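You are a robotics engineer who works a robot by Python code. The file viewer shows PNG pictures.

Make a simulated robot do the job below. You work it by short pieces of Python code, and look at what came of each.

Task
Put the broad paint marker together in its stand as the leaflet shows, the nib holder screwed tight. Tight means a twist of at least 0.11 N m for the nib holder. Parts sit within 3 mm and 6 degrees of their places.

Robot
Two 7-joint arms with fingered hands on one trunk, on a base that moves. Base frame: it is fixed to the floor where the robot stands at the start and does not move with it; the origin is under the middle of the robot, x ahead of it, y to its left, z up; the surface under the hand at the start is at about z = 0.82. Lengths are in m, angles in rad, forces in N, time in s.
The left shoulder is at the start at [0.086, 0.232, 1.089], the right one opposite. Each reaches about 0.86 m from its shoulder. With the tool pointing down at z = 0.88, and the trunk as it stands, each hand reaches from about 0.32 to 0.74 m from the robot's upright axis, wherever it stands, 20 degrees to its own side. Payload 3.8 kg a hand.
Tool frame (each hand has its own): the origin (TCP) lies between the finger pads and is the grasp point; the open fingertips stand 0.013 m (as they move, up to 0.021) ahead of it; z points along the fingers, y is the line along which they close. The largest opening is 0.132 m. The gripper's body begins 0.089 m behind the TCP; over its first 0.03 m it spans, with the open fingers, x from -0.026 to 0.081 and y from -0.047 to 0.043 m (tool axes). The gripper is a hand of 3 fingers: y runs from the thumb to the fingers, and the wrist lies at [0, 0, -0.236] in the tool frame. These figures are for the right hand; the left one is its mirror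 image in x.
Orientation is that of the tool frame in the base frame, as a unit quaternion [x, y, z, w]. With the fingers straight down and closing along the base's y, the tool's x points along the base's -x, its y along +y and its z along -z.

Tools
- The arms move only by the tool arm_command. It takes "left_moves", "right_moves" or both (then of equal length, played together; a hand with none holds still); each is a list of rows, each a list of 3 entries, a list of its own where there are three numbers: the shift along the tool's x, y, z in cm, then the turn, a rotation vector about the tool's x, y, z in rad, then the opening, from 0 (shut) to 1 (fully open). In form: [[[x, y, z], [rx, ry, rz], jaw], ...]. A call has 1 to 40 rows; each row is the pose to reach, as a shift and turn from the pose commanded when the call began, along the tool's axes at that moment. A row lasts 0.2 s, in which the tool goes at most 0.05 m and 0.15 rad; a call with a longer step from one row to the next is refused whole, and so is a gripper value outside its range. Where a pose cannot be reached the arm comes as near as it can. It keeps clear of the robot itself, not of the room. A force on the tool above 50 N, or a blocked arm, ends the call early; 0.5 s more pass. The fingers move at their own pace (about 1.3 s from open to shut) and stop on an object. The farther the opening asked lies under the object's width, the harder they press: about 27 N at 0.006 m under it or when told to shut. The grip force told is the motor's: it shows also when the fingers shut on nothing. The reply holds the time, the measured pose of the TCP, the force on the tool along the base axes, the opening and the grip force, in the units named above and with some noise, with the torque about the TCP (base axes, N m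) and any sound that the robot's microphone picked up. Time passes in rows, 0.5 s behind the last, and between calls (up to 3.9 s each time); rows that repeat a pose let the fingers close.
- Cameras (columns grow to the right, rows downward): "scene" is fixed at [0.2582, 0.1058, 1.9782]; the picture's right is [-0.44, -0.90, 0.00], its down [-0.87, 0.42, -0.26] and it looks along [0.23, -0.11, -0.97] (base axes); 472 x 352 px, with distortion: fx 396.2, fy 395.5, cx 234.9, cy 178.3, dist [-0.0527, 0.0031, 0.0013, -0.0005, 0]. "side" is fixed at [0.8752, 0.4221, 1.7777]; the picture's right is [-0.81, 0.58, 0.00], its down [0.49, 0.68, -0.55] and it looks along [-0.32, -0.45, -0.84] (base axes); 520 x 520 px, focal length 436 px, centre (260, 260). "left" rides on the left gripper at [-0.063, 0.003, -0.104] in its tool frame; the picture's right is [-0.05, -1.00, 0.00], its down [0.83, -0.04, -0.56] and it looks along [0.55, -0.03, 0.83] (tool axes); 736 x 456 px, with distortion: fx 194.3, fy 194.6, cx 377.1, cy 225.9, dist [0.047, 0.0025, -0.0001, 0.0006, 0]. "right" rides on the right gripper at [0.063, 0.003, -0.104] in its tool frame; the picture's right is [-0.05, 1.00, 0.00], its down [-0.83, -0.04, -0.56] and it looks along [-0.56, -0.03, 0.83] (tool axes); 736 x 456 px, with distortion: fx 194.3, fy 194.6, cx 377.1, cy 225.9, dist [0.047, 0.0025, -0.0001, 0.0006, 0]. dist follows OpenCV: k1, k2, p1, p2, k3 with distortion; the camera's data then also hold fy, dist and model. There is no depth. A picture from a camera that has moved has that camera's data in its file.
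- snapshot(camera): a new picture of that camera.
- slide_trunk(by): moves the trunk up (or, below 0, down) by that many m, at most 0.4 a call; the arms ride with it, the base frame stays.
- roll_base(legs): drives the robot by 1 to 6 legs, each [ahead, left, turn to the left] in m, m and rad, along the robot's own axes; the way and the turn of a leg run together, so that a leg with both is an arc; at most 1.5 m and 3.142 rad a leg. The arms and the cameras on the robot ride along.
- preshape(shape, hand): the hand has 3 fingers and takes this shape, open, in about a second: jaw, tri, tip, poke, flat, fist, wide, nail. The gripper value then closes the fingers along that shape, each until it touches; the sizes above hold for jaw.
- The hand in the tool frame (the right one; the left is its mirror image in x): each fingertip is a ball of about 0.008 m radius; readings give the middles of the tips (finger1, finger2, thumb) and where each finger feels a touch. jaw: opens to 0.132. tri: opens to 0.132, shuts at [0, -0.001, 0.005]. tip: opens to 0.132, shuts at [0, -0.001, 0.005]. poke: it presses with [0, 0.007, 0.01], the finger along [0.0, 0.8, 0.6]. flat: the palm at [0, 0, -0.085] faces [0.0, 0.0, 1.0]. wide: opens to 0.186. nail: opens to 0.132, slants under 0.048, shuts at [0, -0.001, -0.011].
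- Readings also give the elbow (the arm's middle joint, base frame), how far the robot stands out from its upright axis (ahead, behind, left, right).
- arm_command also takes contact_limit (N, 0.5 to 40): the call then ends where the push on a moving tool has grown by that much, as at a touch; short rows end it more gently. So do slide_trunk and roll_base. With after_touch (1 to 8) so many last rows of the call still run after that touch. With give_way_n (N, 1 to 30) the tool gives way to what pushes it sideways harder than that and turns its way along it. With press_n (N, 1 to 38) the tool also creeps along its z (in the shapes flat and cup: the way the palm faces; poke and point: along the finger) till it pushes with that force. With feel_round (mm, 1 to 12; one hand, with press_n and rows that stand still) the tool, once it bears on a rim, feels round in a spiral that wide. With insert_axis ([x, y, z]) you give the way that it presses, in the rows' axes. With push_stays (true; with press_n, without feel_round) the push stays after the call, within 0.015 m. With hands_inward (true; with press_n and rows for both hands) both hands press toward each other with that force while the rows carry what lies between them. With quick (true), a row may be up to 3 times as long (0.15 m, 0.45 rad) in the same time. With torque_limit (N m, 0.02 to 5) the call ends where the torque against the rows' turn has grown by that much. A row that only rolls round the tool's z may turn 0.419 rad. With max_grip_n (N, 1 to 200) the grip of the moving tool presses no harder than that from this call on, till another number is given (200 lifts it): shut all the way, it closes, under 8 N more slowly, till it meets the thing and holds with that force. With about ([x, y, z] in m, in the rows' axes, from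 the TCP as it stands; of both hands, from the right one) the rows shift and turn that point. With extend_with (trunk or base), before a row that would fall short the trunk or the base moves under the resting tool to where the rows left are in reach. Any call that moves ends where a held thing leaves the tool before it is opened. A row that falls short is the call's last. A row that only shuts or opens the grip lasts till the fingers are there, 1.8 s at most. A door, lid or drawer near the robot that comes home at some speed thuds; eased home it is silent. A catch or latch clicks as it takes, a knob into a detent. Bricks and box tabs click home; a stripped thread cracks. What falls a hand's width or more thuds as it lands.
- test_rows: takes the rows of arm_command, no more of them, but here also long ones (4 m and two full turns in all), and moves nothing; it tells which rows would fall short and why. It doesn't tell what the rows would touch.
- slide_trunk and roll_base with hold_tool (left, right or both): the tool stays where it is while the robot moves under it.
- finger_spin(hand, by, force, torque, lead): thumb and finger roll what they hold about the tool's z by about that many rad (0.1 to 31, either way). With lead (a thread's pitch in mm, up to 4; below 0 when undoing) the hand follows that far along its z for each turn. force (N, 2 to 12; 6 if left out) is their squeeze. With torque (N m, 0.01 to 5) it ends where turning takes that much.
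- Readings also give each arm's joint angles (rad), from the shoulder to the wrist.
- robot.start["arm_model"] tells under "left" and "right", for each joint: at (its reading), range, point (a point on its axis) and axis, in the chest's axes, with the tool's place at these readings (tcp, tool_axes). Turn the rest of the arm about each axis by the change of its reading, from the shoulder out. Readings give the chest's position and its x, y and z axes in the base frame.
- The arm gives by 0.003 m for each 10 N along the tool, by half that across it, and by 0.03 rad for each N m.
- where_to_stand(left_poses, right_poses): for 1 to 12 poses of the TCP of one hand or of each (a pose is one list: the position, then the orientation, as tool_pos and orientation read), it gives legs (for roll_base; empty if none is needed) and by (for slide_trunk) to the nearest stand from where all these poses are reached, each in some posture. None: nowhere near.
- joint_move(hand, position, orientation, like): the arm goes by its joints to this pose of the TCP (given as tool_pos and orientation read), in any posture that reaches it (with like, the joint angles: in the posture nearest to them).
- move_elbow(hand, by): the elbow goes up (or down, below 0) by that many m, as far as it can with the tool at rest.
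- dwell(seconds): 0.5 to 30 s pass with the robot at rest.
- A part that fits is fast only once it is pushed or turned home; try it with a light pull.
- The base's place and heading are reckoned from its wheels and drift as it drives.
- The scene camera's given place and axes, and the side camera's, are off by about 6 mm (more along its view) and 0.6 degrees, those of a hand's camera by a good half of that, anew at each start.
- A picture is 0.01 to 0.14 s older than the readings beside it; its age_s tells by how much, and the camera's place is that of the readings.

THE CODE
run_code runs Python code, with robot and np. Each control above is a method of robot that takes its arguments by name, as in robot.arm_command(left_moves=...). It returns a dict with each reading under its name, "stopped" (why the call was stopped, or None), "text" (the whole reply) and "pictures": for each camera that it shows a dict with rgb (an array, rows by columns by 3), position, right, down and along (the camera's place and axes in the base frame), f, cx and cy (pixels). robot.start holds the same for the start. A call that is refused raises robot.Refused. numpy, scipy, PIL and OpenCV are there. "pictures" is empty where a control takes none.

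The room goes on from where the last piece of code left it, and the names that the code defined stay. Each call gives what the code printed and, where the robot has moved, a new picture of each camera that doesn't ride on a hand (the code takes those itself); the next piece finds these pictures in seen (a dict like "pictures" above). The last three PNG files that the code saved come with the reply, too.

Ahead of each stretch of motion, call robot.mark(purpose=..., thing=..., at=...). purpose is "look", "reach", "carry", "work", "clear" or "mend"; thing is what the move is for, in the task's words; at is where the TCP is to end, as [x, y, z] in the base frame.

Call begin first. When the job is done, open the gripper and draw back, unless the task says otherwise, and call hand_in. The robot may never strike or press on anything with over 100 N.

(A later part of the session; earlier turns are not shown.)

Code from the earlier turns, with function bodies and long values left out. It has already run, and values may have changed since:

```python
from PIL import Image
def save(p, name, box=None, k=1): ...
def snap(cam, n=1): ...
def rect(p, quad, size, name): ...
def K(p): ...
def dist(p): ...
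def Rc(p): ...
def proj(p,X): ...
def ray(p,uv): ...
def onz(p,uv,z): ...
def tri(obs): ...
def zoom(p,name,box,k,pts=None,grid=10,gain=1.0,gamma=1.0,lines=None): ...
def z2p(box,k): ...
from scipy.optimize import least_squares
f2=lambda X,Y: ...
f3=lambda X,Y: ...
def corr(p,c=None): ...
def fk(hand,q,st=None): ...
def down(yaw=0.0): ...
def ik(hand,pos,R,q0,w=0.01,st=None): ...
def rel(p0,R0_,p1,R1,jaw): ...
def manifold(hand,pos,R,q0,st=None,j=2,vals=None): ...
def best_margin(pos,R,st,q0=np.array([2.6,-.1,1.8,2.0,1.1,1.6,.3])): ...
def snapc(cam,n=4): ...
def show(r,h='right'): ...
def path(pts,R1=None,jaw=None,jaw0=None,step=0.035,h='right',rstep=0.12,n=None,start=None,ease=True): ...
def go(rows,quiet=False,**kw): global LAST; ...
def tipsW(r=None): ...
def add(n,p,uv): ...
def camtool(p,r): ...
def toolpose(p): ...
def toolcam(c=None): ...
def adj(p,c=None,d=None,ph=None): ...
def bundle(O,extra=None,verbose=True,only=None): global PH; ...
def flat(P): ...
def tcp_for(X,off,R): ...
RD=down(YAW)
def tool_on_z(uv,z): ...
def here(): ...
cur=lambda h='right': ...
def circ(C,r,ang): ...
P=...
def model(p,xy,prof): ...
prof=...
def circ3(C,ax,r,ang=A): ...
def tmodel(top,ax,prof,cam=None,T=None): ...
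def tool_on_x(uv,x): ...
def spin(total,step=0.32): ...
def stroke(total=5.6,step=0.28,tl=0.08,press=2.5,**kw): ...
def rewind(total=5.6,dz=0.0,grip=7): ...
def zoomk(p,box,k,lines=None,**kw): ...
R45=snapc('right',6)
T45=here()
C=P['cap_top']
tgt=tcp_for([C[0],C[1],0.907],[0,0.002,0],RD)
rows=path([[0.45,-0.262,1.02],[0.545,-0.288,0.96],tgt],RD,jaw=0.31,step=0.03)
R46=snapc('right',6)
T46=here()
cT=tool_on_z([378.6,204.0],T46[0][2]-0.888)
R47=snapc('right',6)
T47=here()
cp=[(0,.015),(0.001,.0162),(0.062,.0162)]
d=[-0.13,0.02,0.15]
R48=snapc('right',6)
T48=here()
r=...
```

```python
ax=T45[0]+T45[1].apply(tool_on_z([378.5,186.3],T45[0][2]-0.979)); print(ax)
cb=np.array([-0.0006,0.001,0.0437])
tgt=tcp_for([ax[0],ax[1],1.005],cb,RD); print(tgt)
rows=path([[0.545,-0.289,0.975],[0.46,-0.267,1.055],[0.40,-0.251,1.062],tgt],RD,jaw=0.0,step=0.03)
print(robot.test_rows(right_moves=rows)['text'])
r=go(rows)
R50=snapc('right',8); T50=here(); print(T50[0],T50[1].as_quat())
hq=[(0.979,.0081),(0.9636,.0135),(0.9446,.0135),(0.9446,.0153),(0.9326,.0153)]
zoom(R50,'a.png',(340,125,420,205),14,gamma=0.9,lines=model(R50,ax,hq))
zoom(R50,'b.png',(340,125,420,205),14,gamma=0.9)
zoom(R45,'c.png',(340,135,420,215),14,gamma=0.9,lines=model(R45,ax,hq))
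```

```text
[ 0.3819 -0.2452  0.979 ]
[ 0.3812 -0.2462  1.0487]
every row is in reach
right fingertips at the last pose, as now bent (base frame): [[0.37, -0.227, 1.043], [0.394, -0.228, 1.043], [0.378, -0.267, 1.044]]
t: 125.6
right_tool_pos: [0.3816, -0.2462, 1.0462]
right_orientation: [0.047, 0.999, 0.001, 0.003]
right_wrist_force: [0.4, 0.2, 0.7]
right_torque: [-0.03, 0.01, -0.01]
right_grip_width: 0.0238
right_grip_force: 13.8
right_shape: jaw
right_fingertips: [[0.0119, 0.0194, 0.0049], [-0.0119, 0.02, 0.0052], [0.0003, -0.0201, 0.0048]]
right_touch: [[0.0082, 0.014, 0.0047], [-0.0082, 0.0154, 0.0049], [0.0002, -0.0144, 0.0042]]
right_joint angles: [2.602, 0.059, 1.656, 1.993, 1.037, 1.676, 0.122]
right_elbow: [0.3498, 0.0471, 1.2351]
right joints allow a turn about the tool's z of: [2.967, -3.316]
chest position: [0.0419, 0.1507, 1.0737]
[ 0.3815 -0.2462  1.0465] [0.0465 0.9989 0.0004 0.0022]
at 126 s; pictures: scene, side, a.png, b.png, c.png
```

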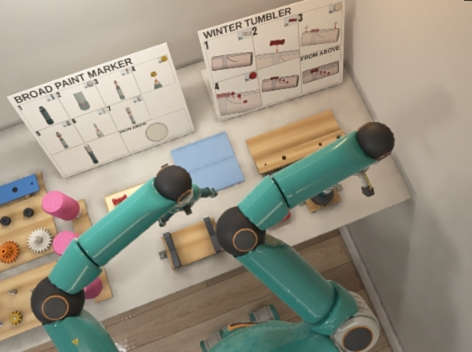

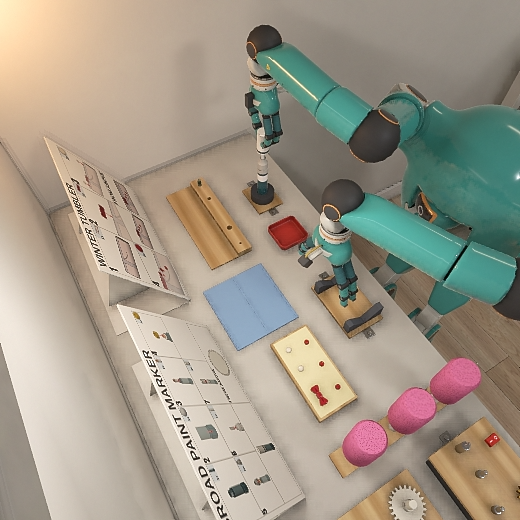

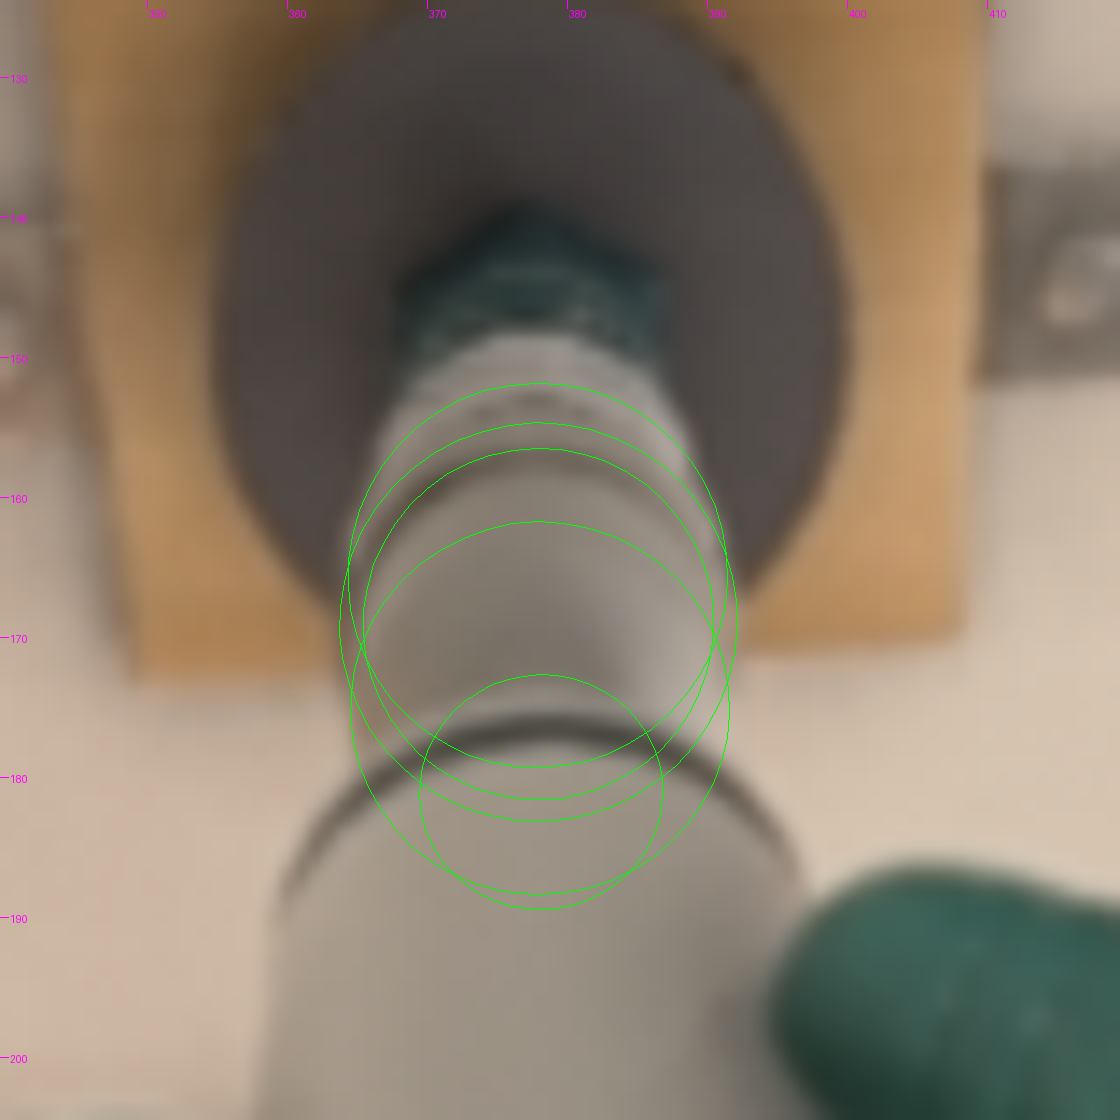

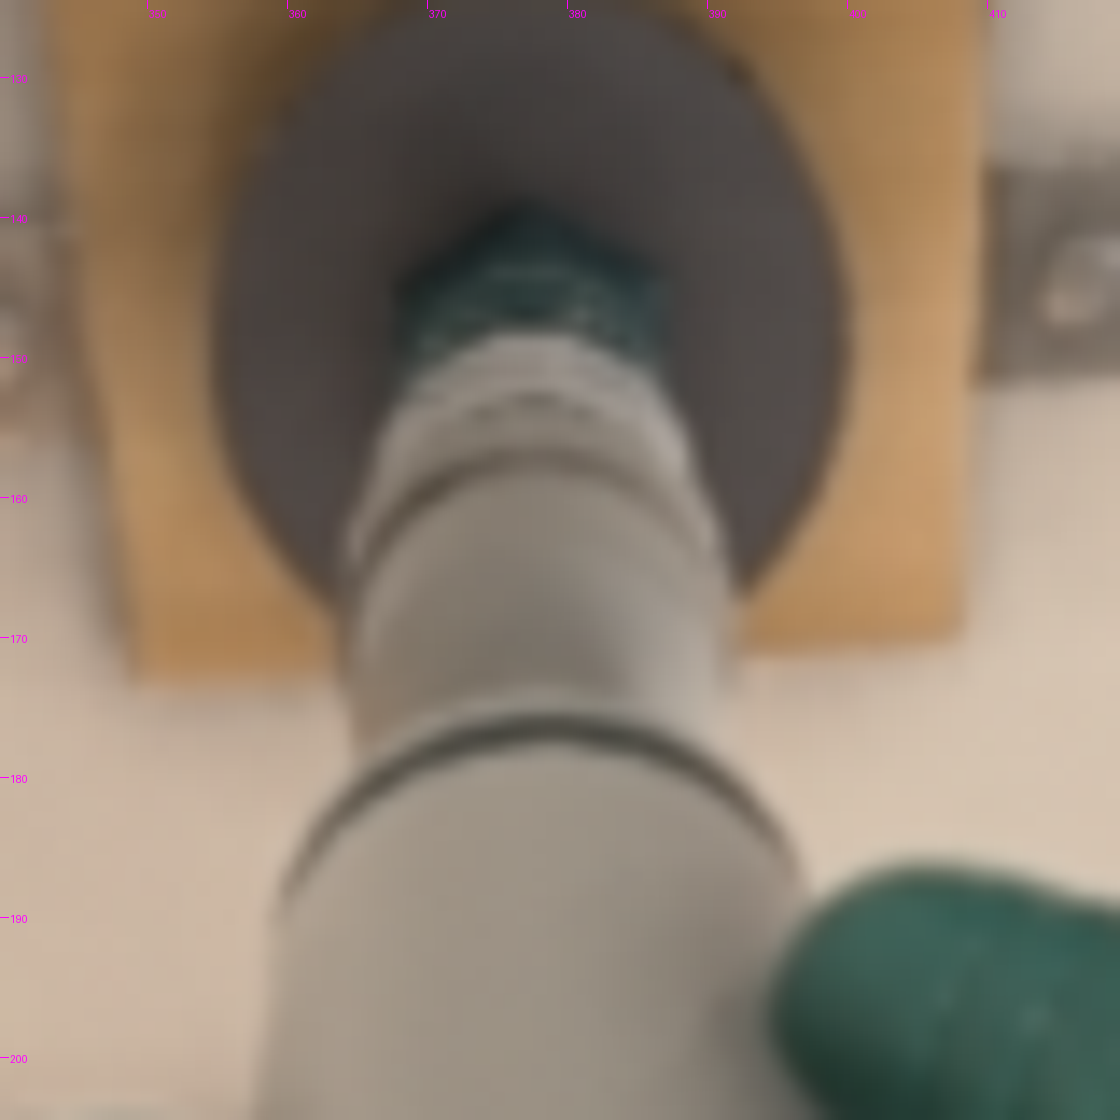

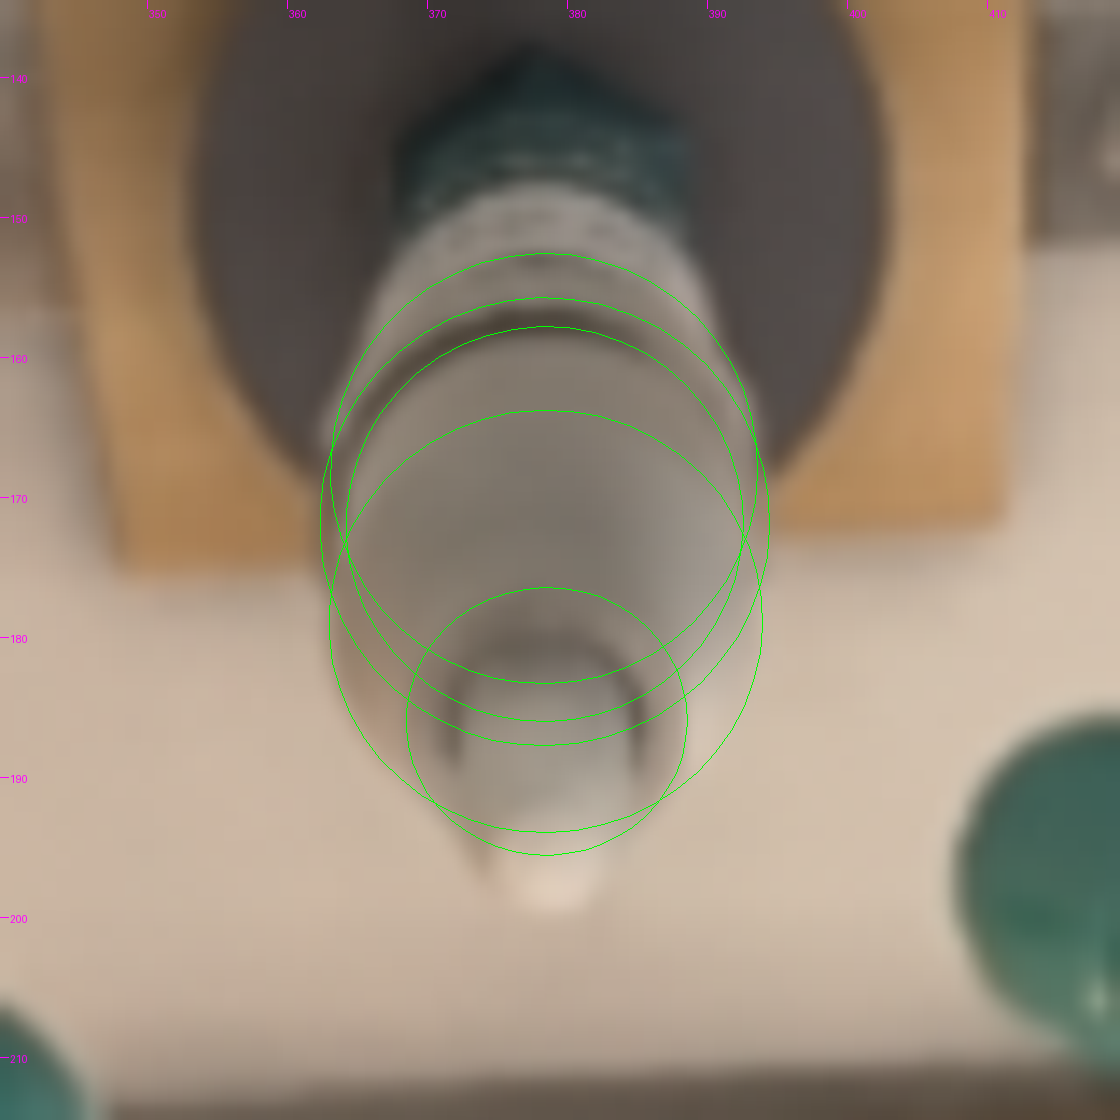

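```python
c0=proj(adj(R50),[ax[0],ax[1],0.9636]); aT=tool_on_z(c0+[-0.2,1.4],T50[0][2]-0.9636); print(aT,cb)
dx,dy=(aT-cb)[:2]*100
r=go([[[dx,dy,z],[0,0,0],0.0] for z in (0.5,1.0,1.5,2.0,2.5,3.0,3.5,3.9,4.3,4.7,5.1,5.4,5.7,6.0,6.3,6.6)],contact_limit=4)
R51=snapc('right',8); T51=here(); print(T51[0],T51[1].as_quat(),'cap bottom',T51[0][2]-0.0437)
zoom(R51,'a.png',(335,135,425,265),10,gamma=0.9)
```

```text
[-0.0014  0.0007  0.0829] [-0.0006  0.001   0.0437]
t: 128.2
right_tool_pos: [0.3799, -0.248, 1.0041]
right_orientation: [0.047, 0.999, 0.001, 0.002]
right_wrist_force: [0.3, 1.0, 0.7]
right_torque: [0.05, -0.01, -0.01]
right_grip_width: 0.0238
right_grip_force: 13.9
right_shape: jaw
right_fingertips: [[0.0119, 0.0194, 0.0049], [-0.012, 0.0193, 0.0052], [0.0003, -0.0201, 0.0048]]
right_touch: [[0.0077, 0.0133, 0.0056], [-0.0092, 0.0142, 0.0057], [-0.0004, -0.0142, 0.0038]]
right_joint angles: [2.541, 0.044, 1.721, 2.065, 1.121, 1.609, 0.086]
right_elbow: [0.3564, 0.0472, 1.2176]
right joints allow a turn about the tool's z of: [2.967, -3.316]
chest position: [0.0409, 0.1507, 1.0744]
stopped in row 11 (right hand): the force on the tool changed by as much as was asked; the commanded pose now lies on the row's line, as far along as the tool got
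STOPPED stopped in row 11 (right hand): the force on the tool changed by as much as was asked; the commanded pose now lies on the row's line, as far along as the tool got
[ 0.3802 -0.2479  1.0051] [0.0473 0.9989 0.0008 0.0017] cap bottom 0.9613892397153484
at 128 s; pictures: scene, side, a.png
```

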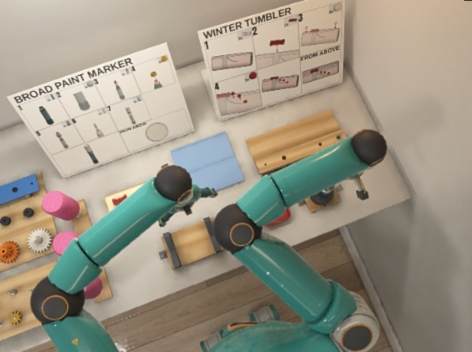

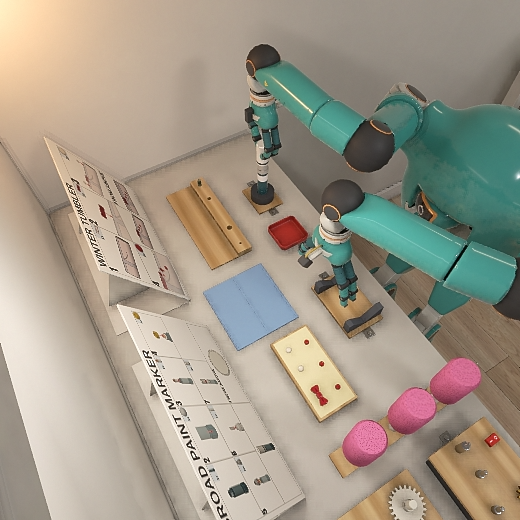

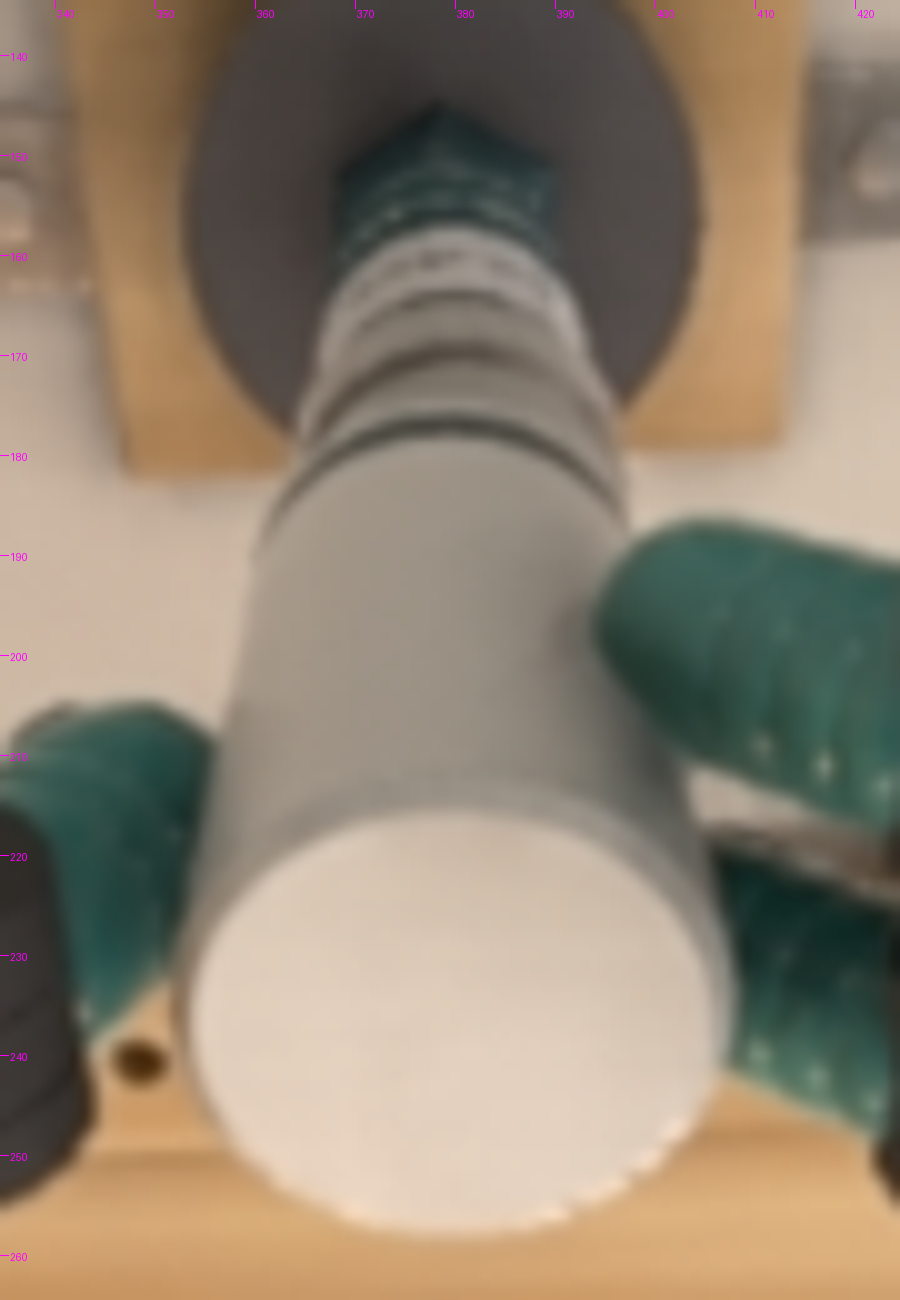

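```python
zt=T51[0][2]
def front(xy,z,r_): 
    q=proj(toolcam(),circ3([xy[0],xy[1],z],[0,0,1],r_,np.linspace(0,2*np.pi,361))); return np.array([(q[:,0].min()+q[:,0].max())/2,q[:,1].min()])
def solve(uv,z,r_): return least_squares(lambda x:front(x,z,r_)-uv,[0,0],x_scale=1e-3,diff_step=None).x
print('holder step',solve([380.7,169.6],zt-0.9446,0.0142))
print('cap band',solve([379.0,176.9],0.0437-0.0035,0.0159),' before',solve([378.4,175.8],0.0437-0.0035,0.0159))
zoom(R51,'a.png',(355,150,405,200),22,gamma=0.9)
```

```text
holder step [-0.0013  0.0032]
cap band [-0.0021  0.0014]  before [-0.0012  0.0009]
at 128 s; pictures: a.png
```

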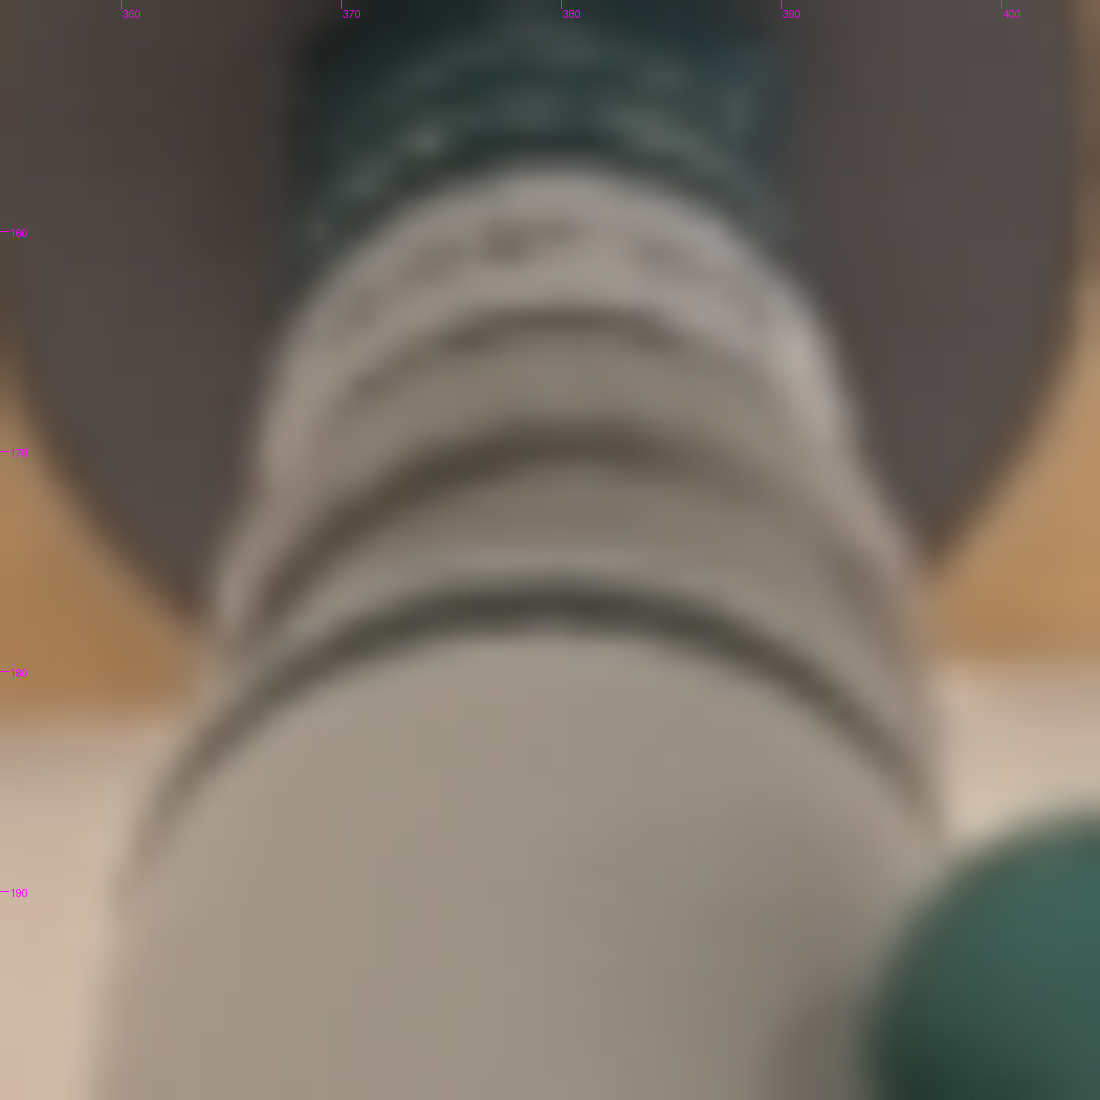

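```python
dx,dy=0.04,0.17
r=go([[[dx/2,dy/2,-0.1],[0,0,0],0.0],[[dx,dy,-0.1],[0,0,0],0.0]]+[[[dx,dy,z],[0,0,0],0.0] for z in (0.0,0.15,0.3,0.5,0.8,1.1,1.4,1.6,1.8,2.0,2.2,2.4)],contact_limit=5)
R52=snapc('right',8); T52=here(); print(T52[0],T52[1].as_quat(),'cap bottom',T52[0][2]-0.0437)
zoom(R52,'a.png',(335,135,425,265),10,gamma=0.9)
```

```text
t: 131.4
right_tool_pos: [0.381, -0.2441, 0.9894]
right_orientation: [0.047, 0.999, 0.0, 0.002]
right_wrist_force: [0.2, -0.1, 0.6]
right_torque: [0.03, -0.03, 0.0]
right_grip_width: 0.0239
right_grip_force: 14.0
right_shape: jaw
right_fingertips: [[0.012, 0.018, 0.0048], [-0.0119, 0.0198, 0.0055], [0.0003, -0.0201, 0.0048]]
right_touch: [[0.0094, 0.0138, 0.0046], [-0.0079, 0.0145, 0.0046], [-0.0008, -0.0135, 0.0041]]
right_joint angles: [2.513, 0.024, 1.742, 2.094, 1.159, 1.59, 0.075]
right_elbow: [0.359, 0.0535, 1.2085]
right joints allow a turn about the tool's z of: [2.967, -3.316]
chest position: [0.0409, 0.1507, 1.0744]
stopped in row 13 (right hand): the force on the tool changed by as much as was asked; the commanded pose now lies on the row's line, as far along as the tool got
STOPPED stopped in row 13 (right hand): the force on the tool changed by as much as was asked; the commanded pose now lies on the row's line, as far along as the tool got
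[ 0.3811 -0.2446  0.9888] [ 0.0472  0.9989 -0.0005  0.0013] cap bottom 0.9451455949601368
at 131 s; pictures: scene, side, a.png
```

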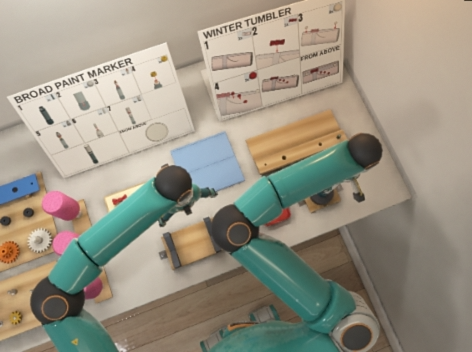

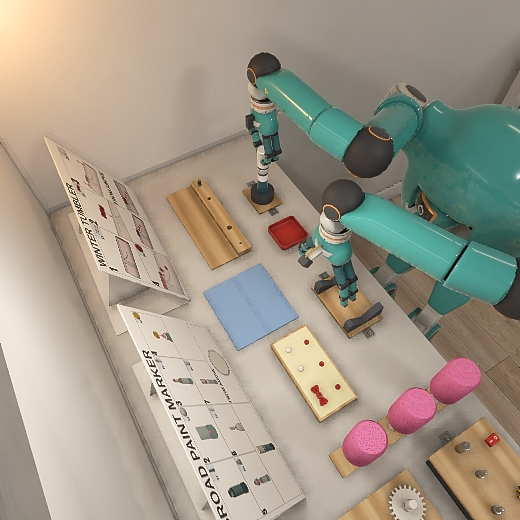

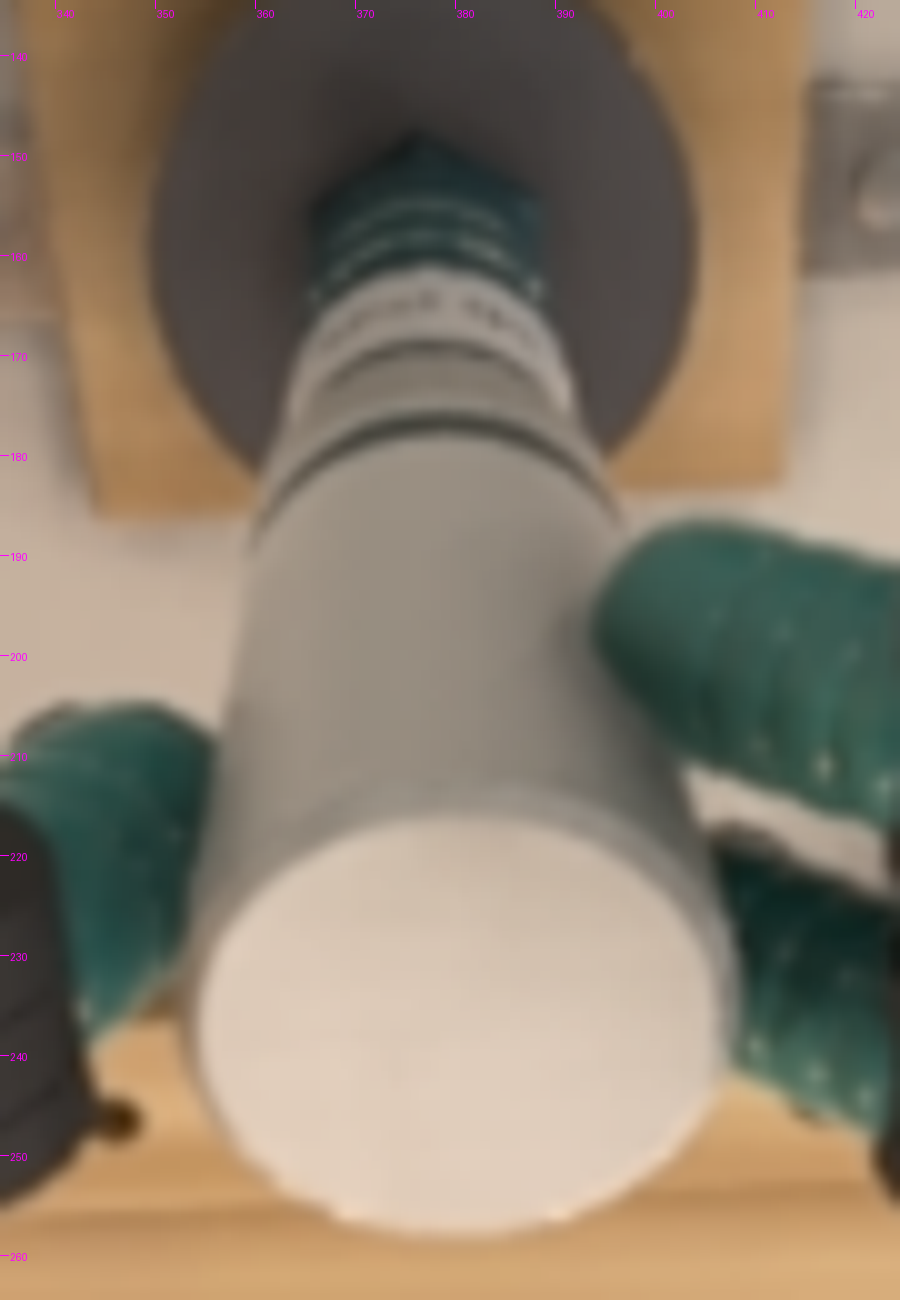

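```python
robot.mark(purpose='work',thing='cap',at=[0.381,-0.245,0.986])
r=go([[[0,0,0],[0,0,0],0.0]]*8,press_n=14,max_grip_n=22)
R53=snapc('right',8); T53=here(); print(T53[0],T53[1].as_quat(),'cap bottom',T53[0][2]-0.0437)
zoom(R53,'a.png',(335,135,425,265),10,gamma=0.9)
```

```text
t: 133.1
right_tool_pos: [0.3817, -0.2442, 0.9863]
right_orientation: [0.047, 0.999, -0.001, 0.003]
right_wrist_force: [-0.3, 0.0, 13.3]
right_mean force: [0.08, -0.33, 10.73]
right_torque: [-0.01, 0.0, -0.01]
right_grip_width: 0.0241
right_grip_force: 21.9
right_shape: jaw
right_fingertips: [[0.012, 0.0178, 0.0039], [-0.0121, 0.0194, 0.0055], [0.0003, -0.0201, 0.0048]]
right_touch: [[0.009, 0.0135, 0.0042], [-0.0088, 0.0154, 0.0046], [0.0, -0.0137, 0.0038]]
right_joint angles: [2.506, 0.023, 1.744, 2.1, 1.171, 1.587, 0.072]
right_elbow: [0.3593, 0.0526, 1.204]
right joints allow a turn about the tool's z of: [2.967, -3.316]
chest position: [0.0404, 0.1512, 1.0745]
heard: snap
[ 0.3813 -0.2443  0.986 ] [ 0.0467  0.9989 -0.0013  0.0025] cap bottom 0.9423382391657088
at 133 s; pictures: scene, side, a.png
```

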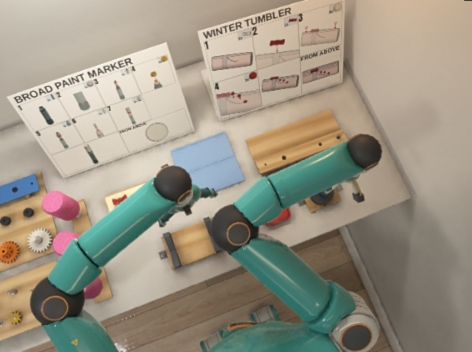

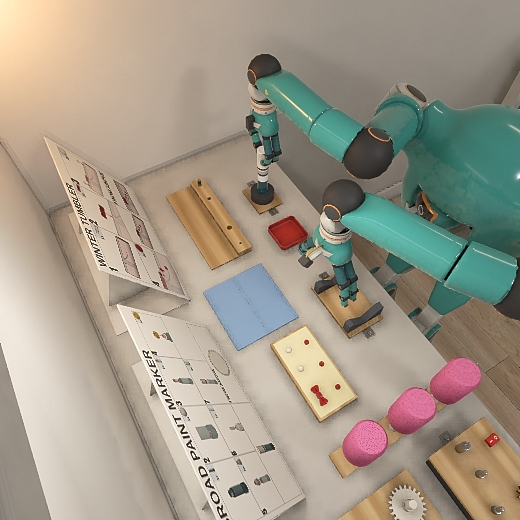

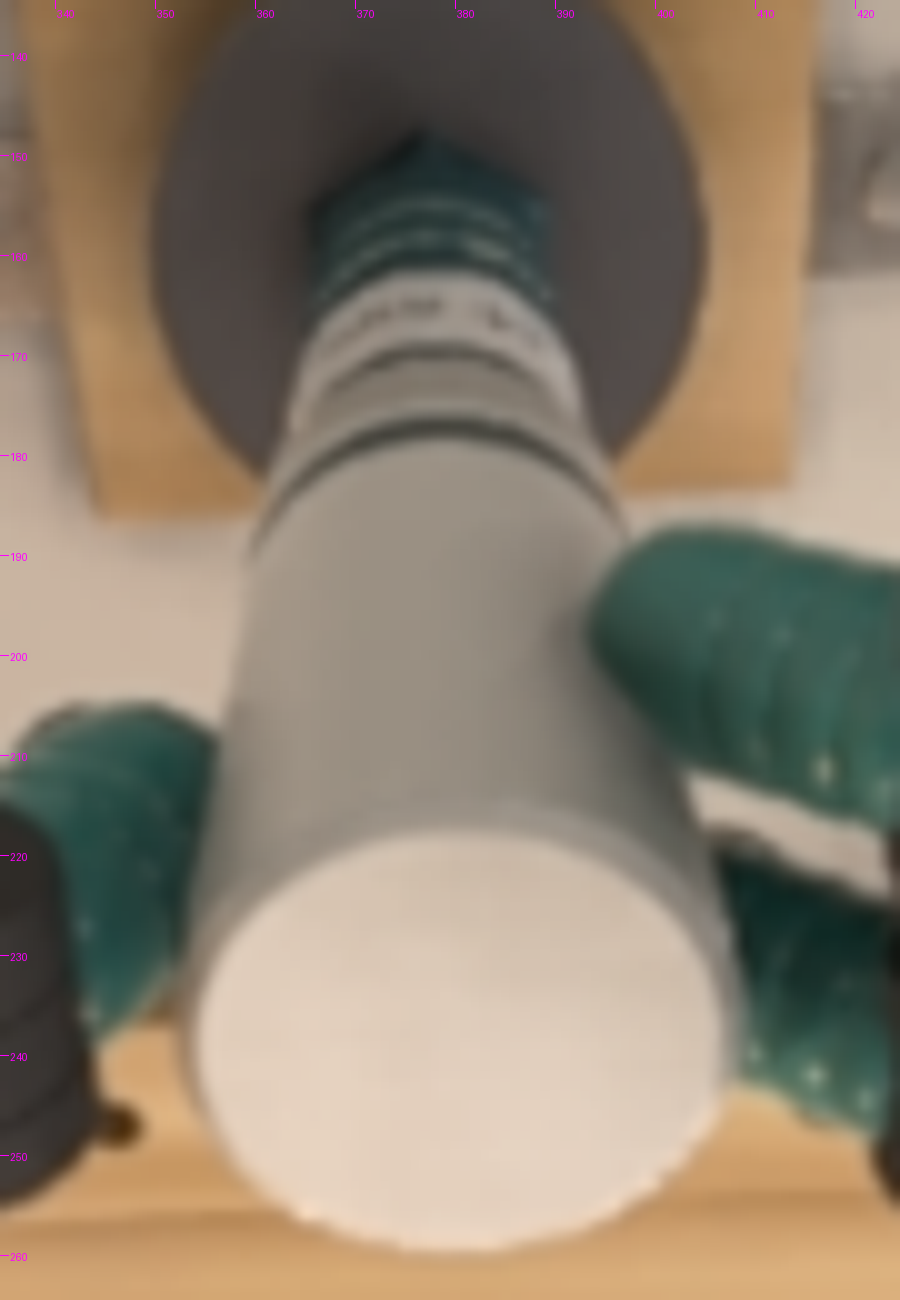

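```python
robot.mark(purpose='clear',thing='cap',at=[0.33,-0.33,1.09])
r=go([[[0,0,-0.3],[0,0,0],0.0],[[0,0,-0.3],[0,0,0],0.4]],quiet=True)
rows=path([[0.381,-0.245,1.035],[0.365,-0.275,1.075],[0.33,-0.33,1.09]],RD,jaw=1.0,jaw0=0.4,step=0.03)
print(robot.test_rows(right_moves=rows)['text'])
r=go(rows)
R54=snapc('right',8); D54=snapc('side',8); S54=snapc('scene',8); L54=snapc('left',4)
full=[(0.9326,.0153),(0.9446,.0158),(1.0066,.0155)]
zoom(R54,'a.png',(370,130,510,270),9,gamma=0.85,lines=model(R54,[0.3826,-0.2452],full))
W=Image.new('RGB',(1400,1000))
zoom(D54,'b.png',(235,135,295,220),11,gamma=0.9); W.paste(Image.open('b.png'),(0,0))
zoom(L54,'b.png',(570,190,736,340),4,gamma=0.9); W.paste(Image.open('b.png'),(680,0))
W.save('b.png')
save(D54,'c.png',k=2)
```

```text
every row is in reach
right fingertips at the last pose, as now bent (base frame): [[0.321, -0.295, 1.084], [0.345, -0.298, 1.084], [0.326, -0.365, 1.086]]
t: 136.5
right_tool_pos: [0.3293, -0.3314, 1.0866]
right_orientation: [0.05, 0.999, -0.001, -0.001]
right_wrist_force: [0.4, 1.4, -0.5]
right_torque: [0.0, -0.03, -0.01]
right_grip_width: 0.1314
right_grip_force: 0.0
right_shape: jaw
right_fingertips: [[0.0121, 0.0741, 0.0055], [-0.0116, 0.0744, 0.0053], [0.0001, -0.075, 0.0039]]
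right_joint angles: [2.665, 0.335, 1.564, 1.866, 0.911, 1.644, -0.03]
right_elbow: [0.3448, -0.037, 1.2841]
right joints allow a turn about the tool's z of: [3.142, -3.142]
chest position: [0.0409, 0.1506, 1.0744]
at 136 s; pictures: scene, side, a.png, b.png, c.png
```

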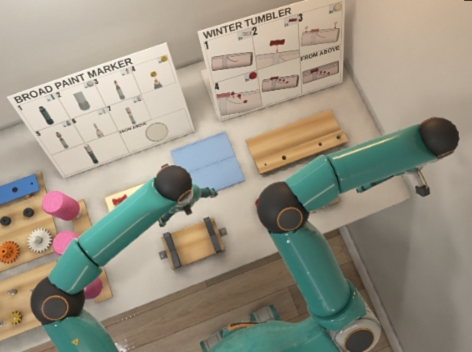

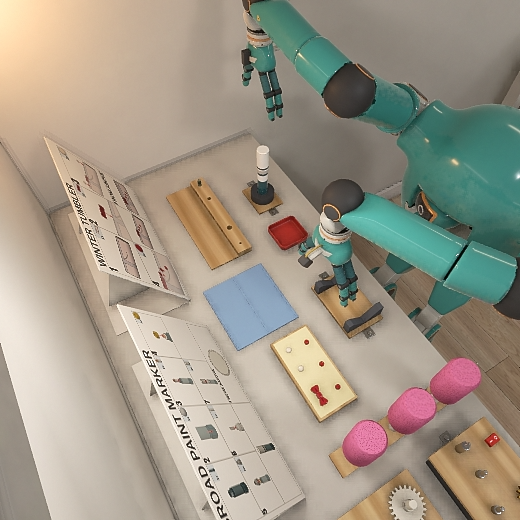

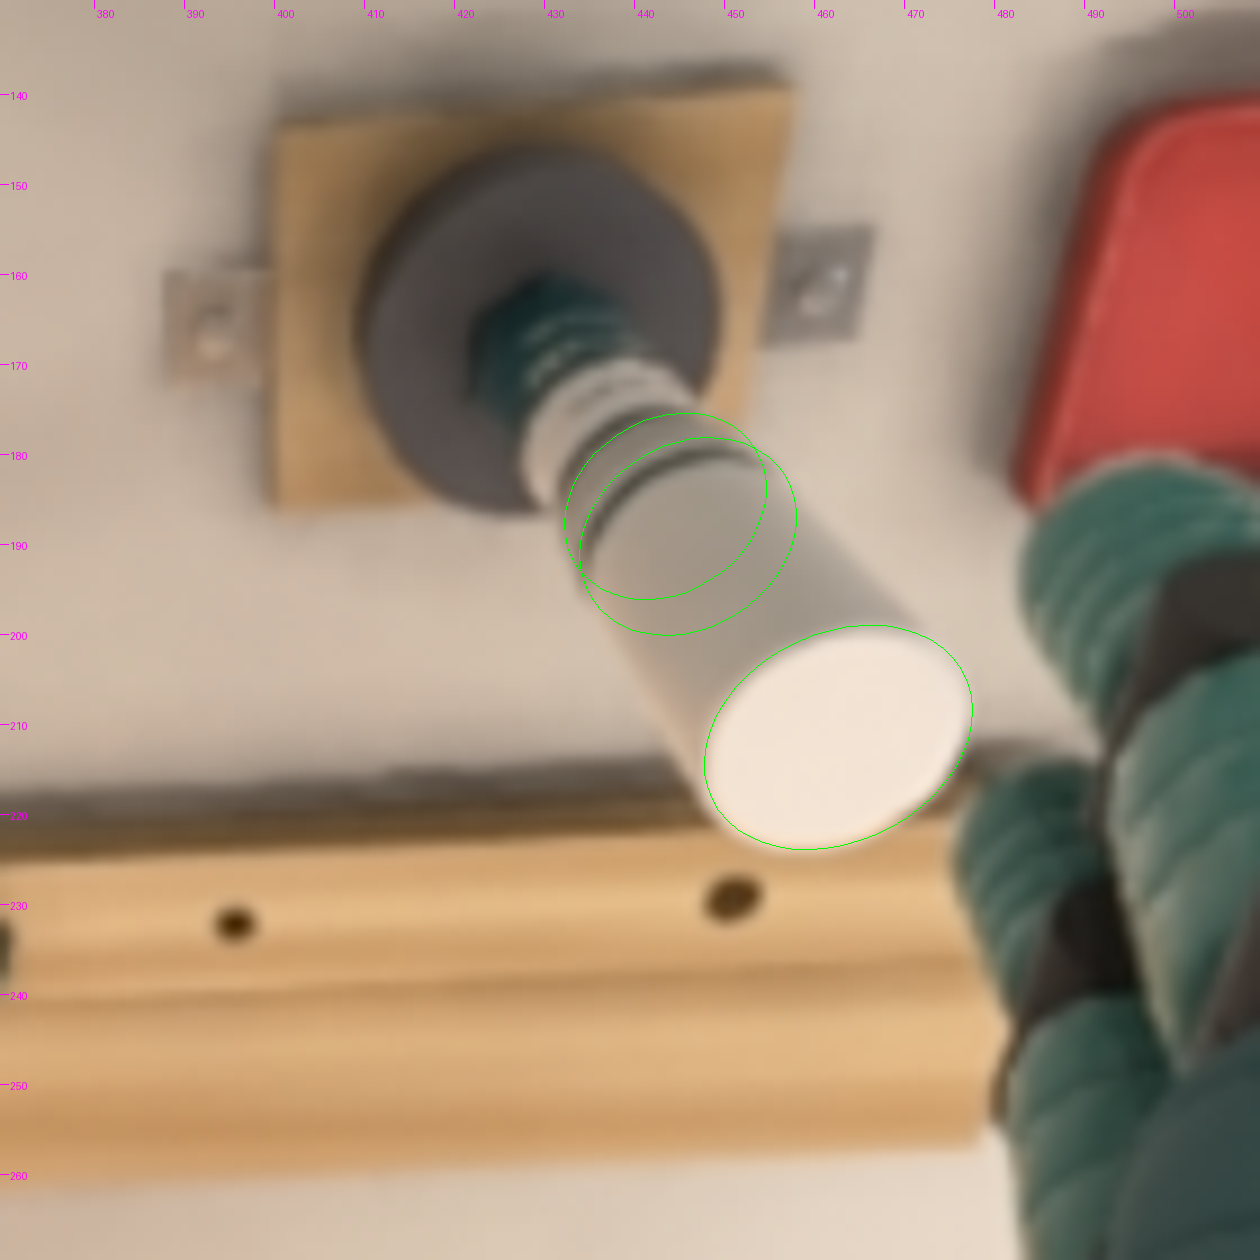

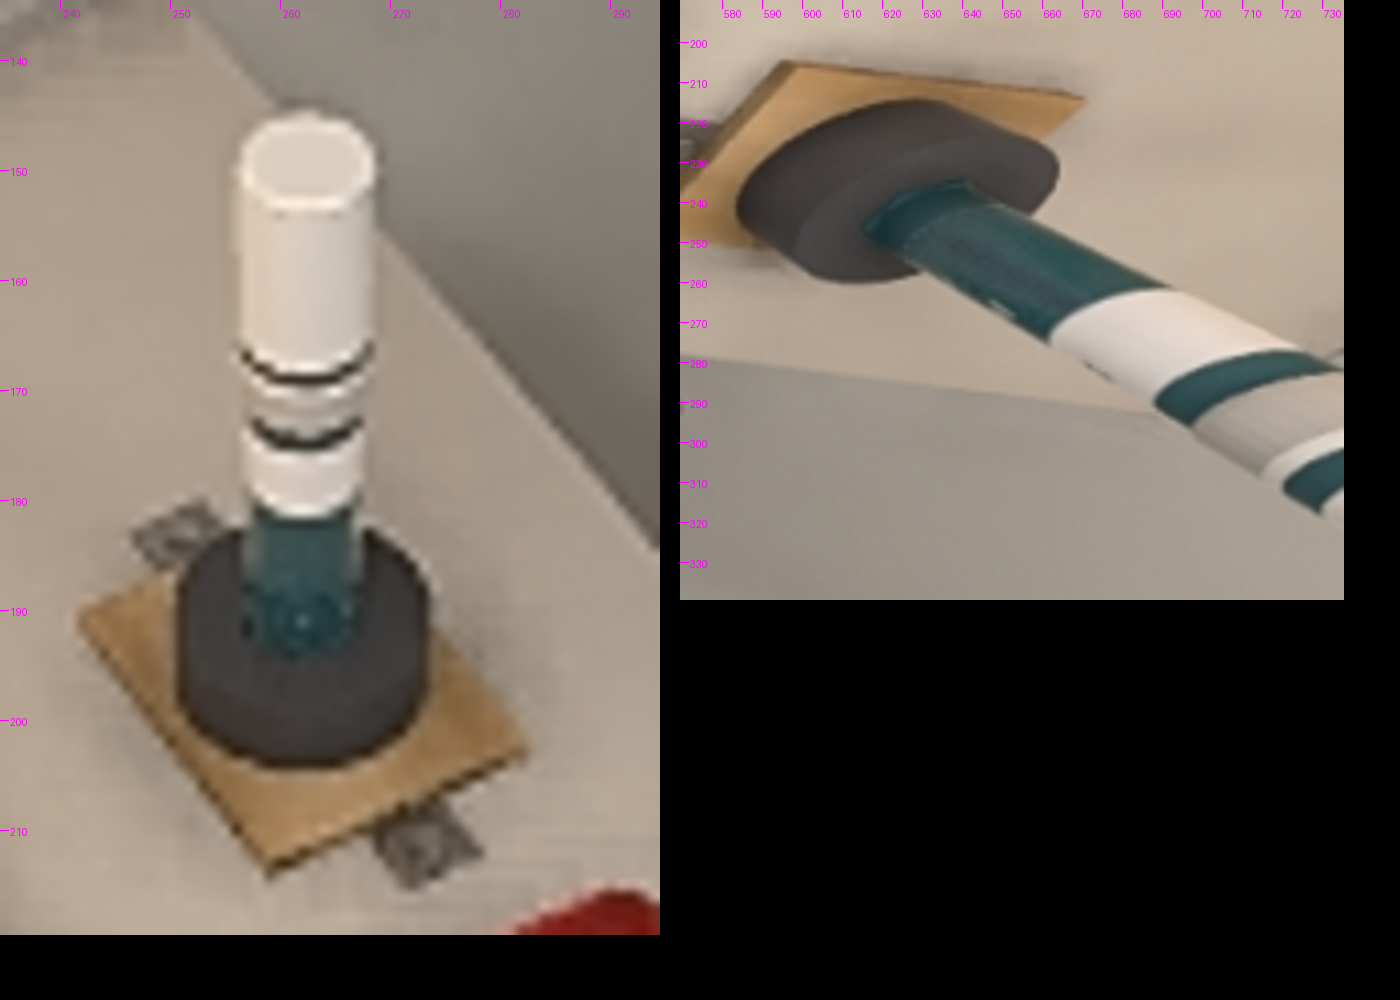

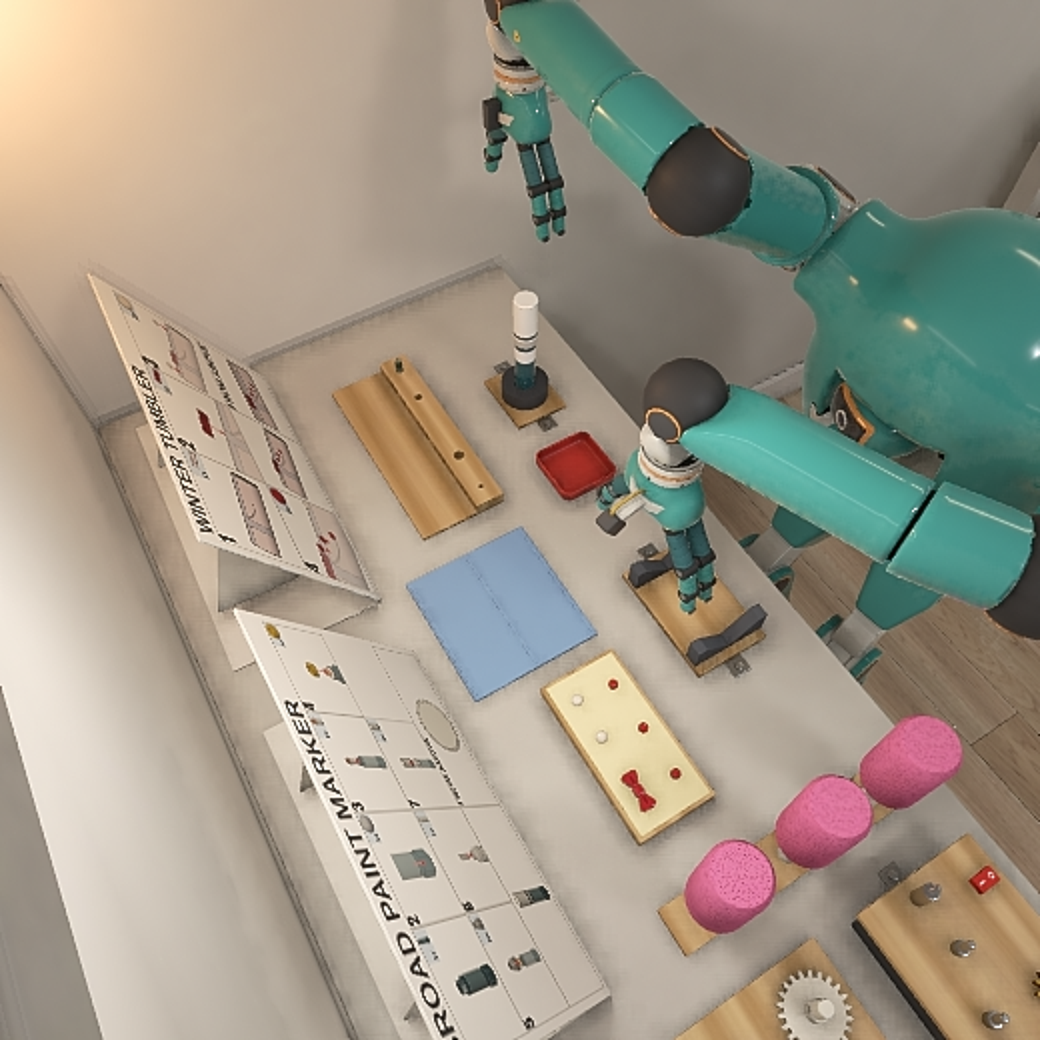

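Request:
hand_in()

```text
Handed in.
```

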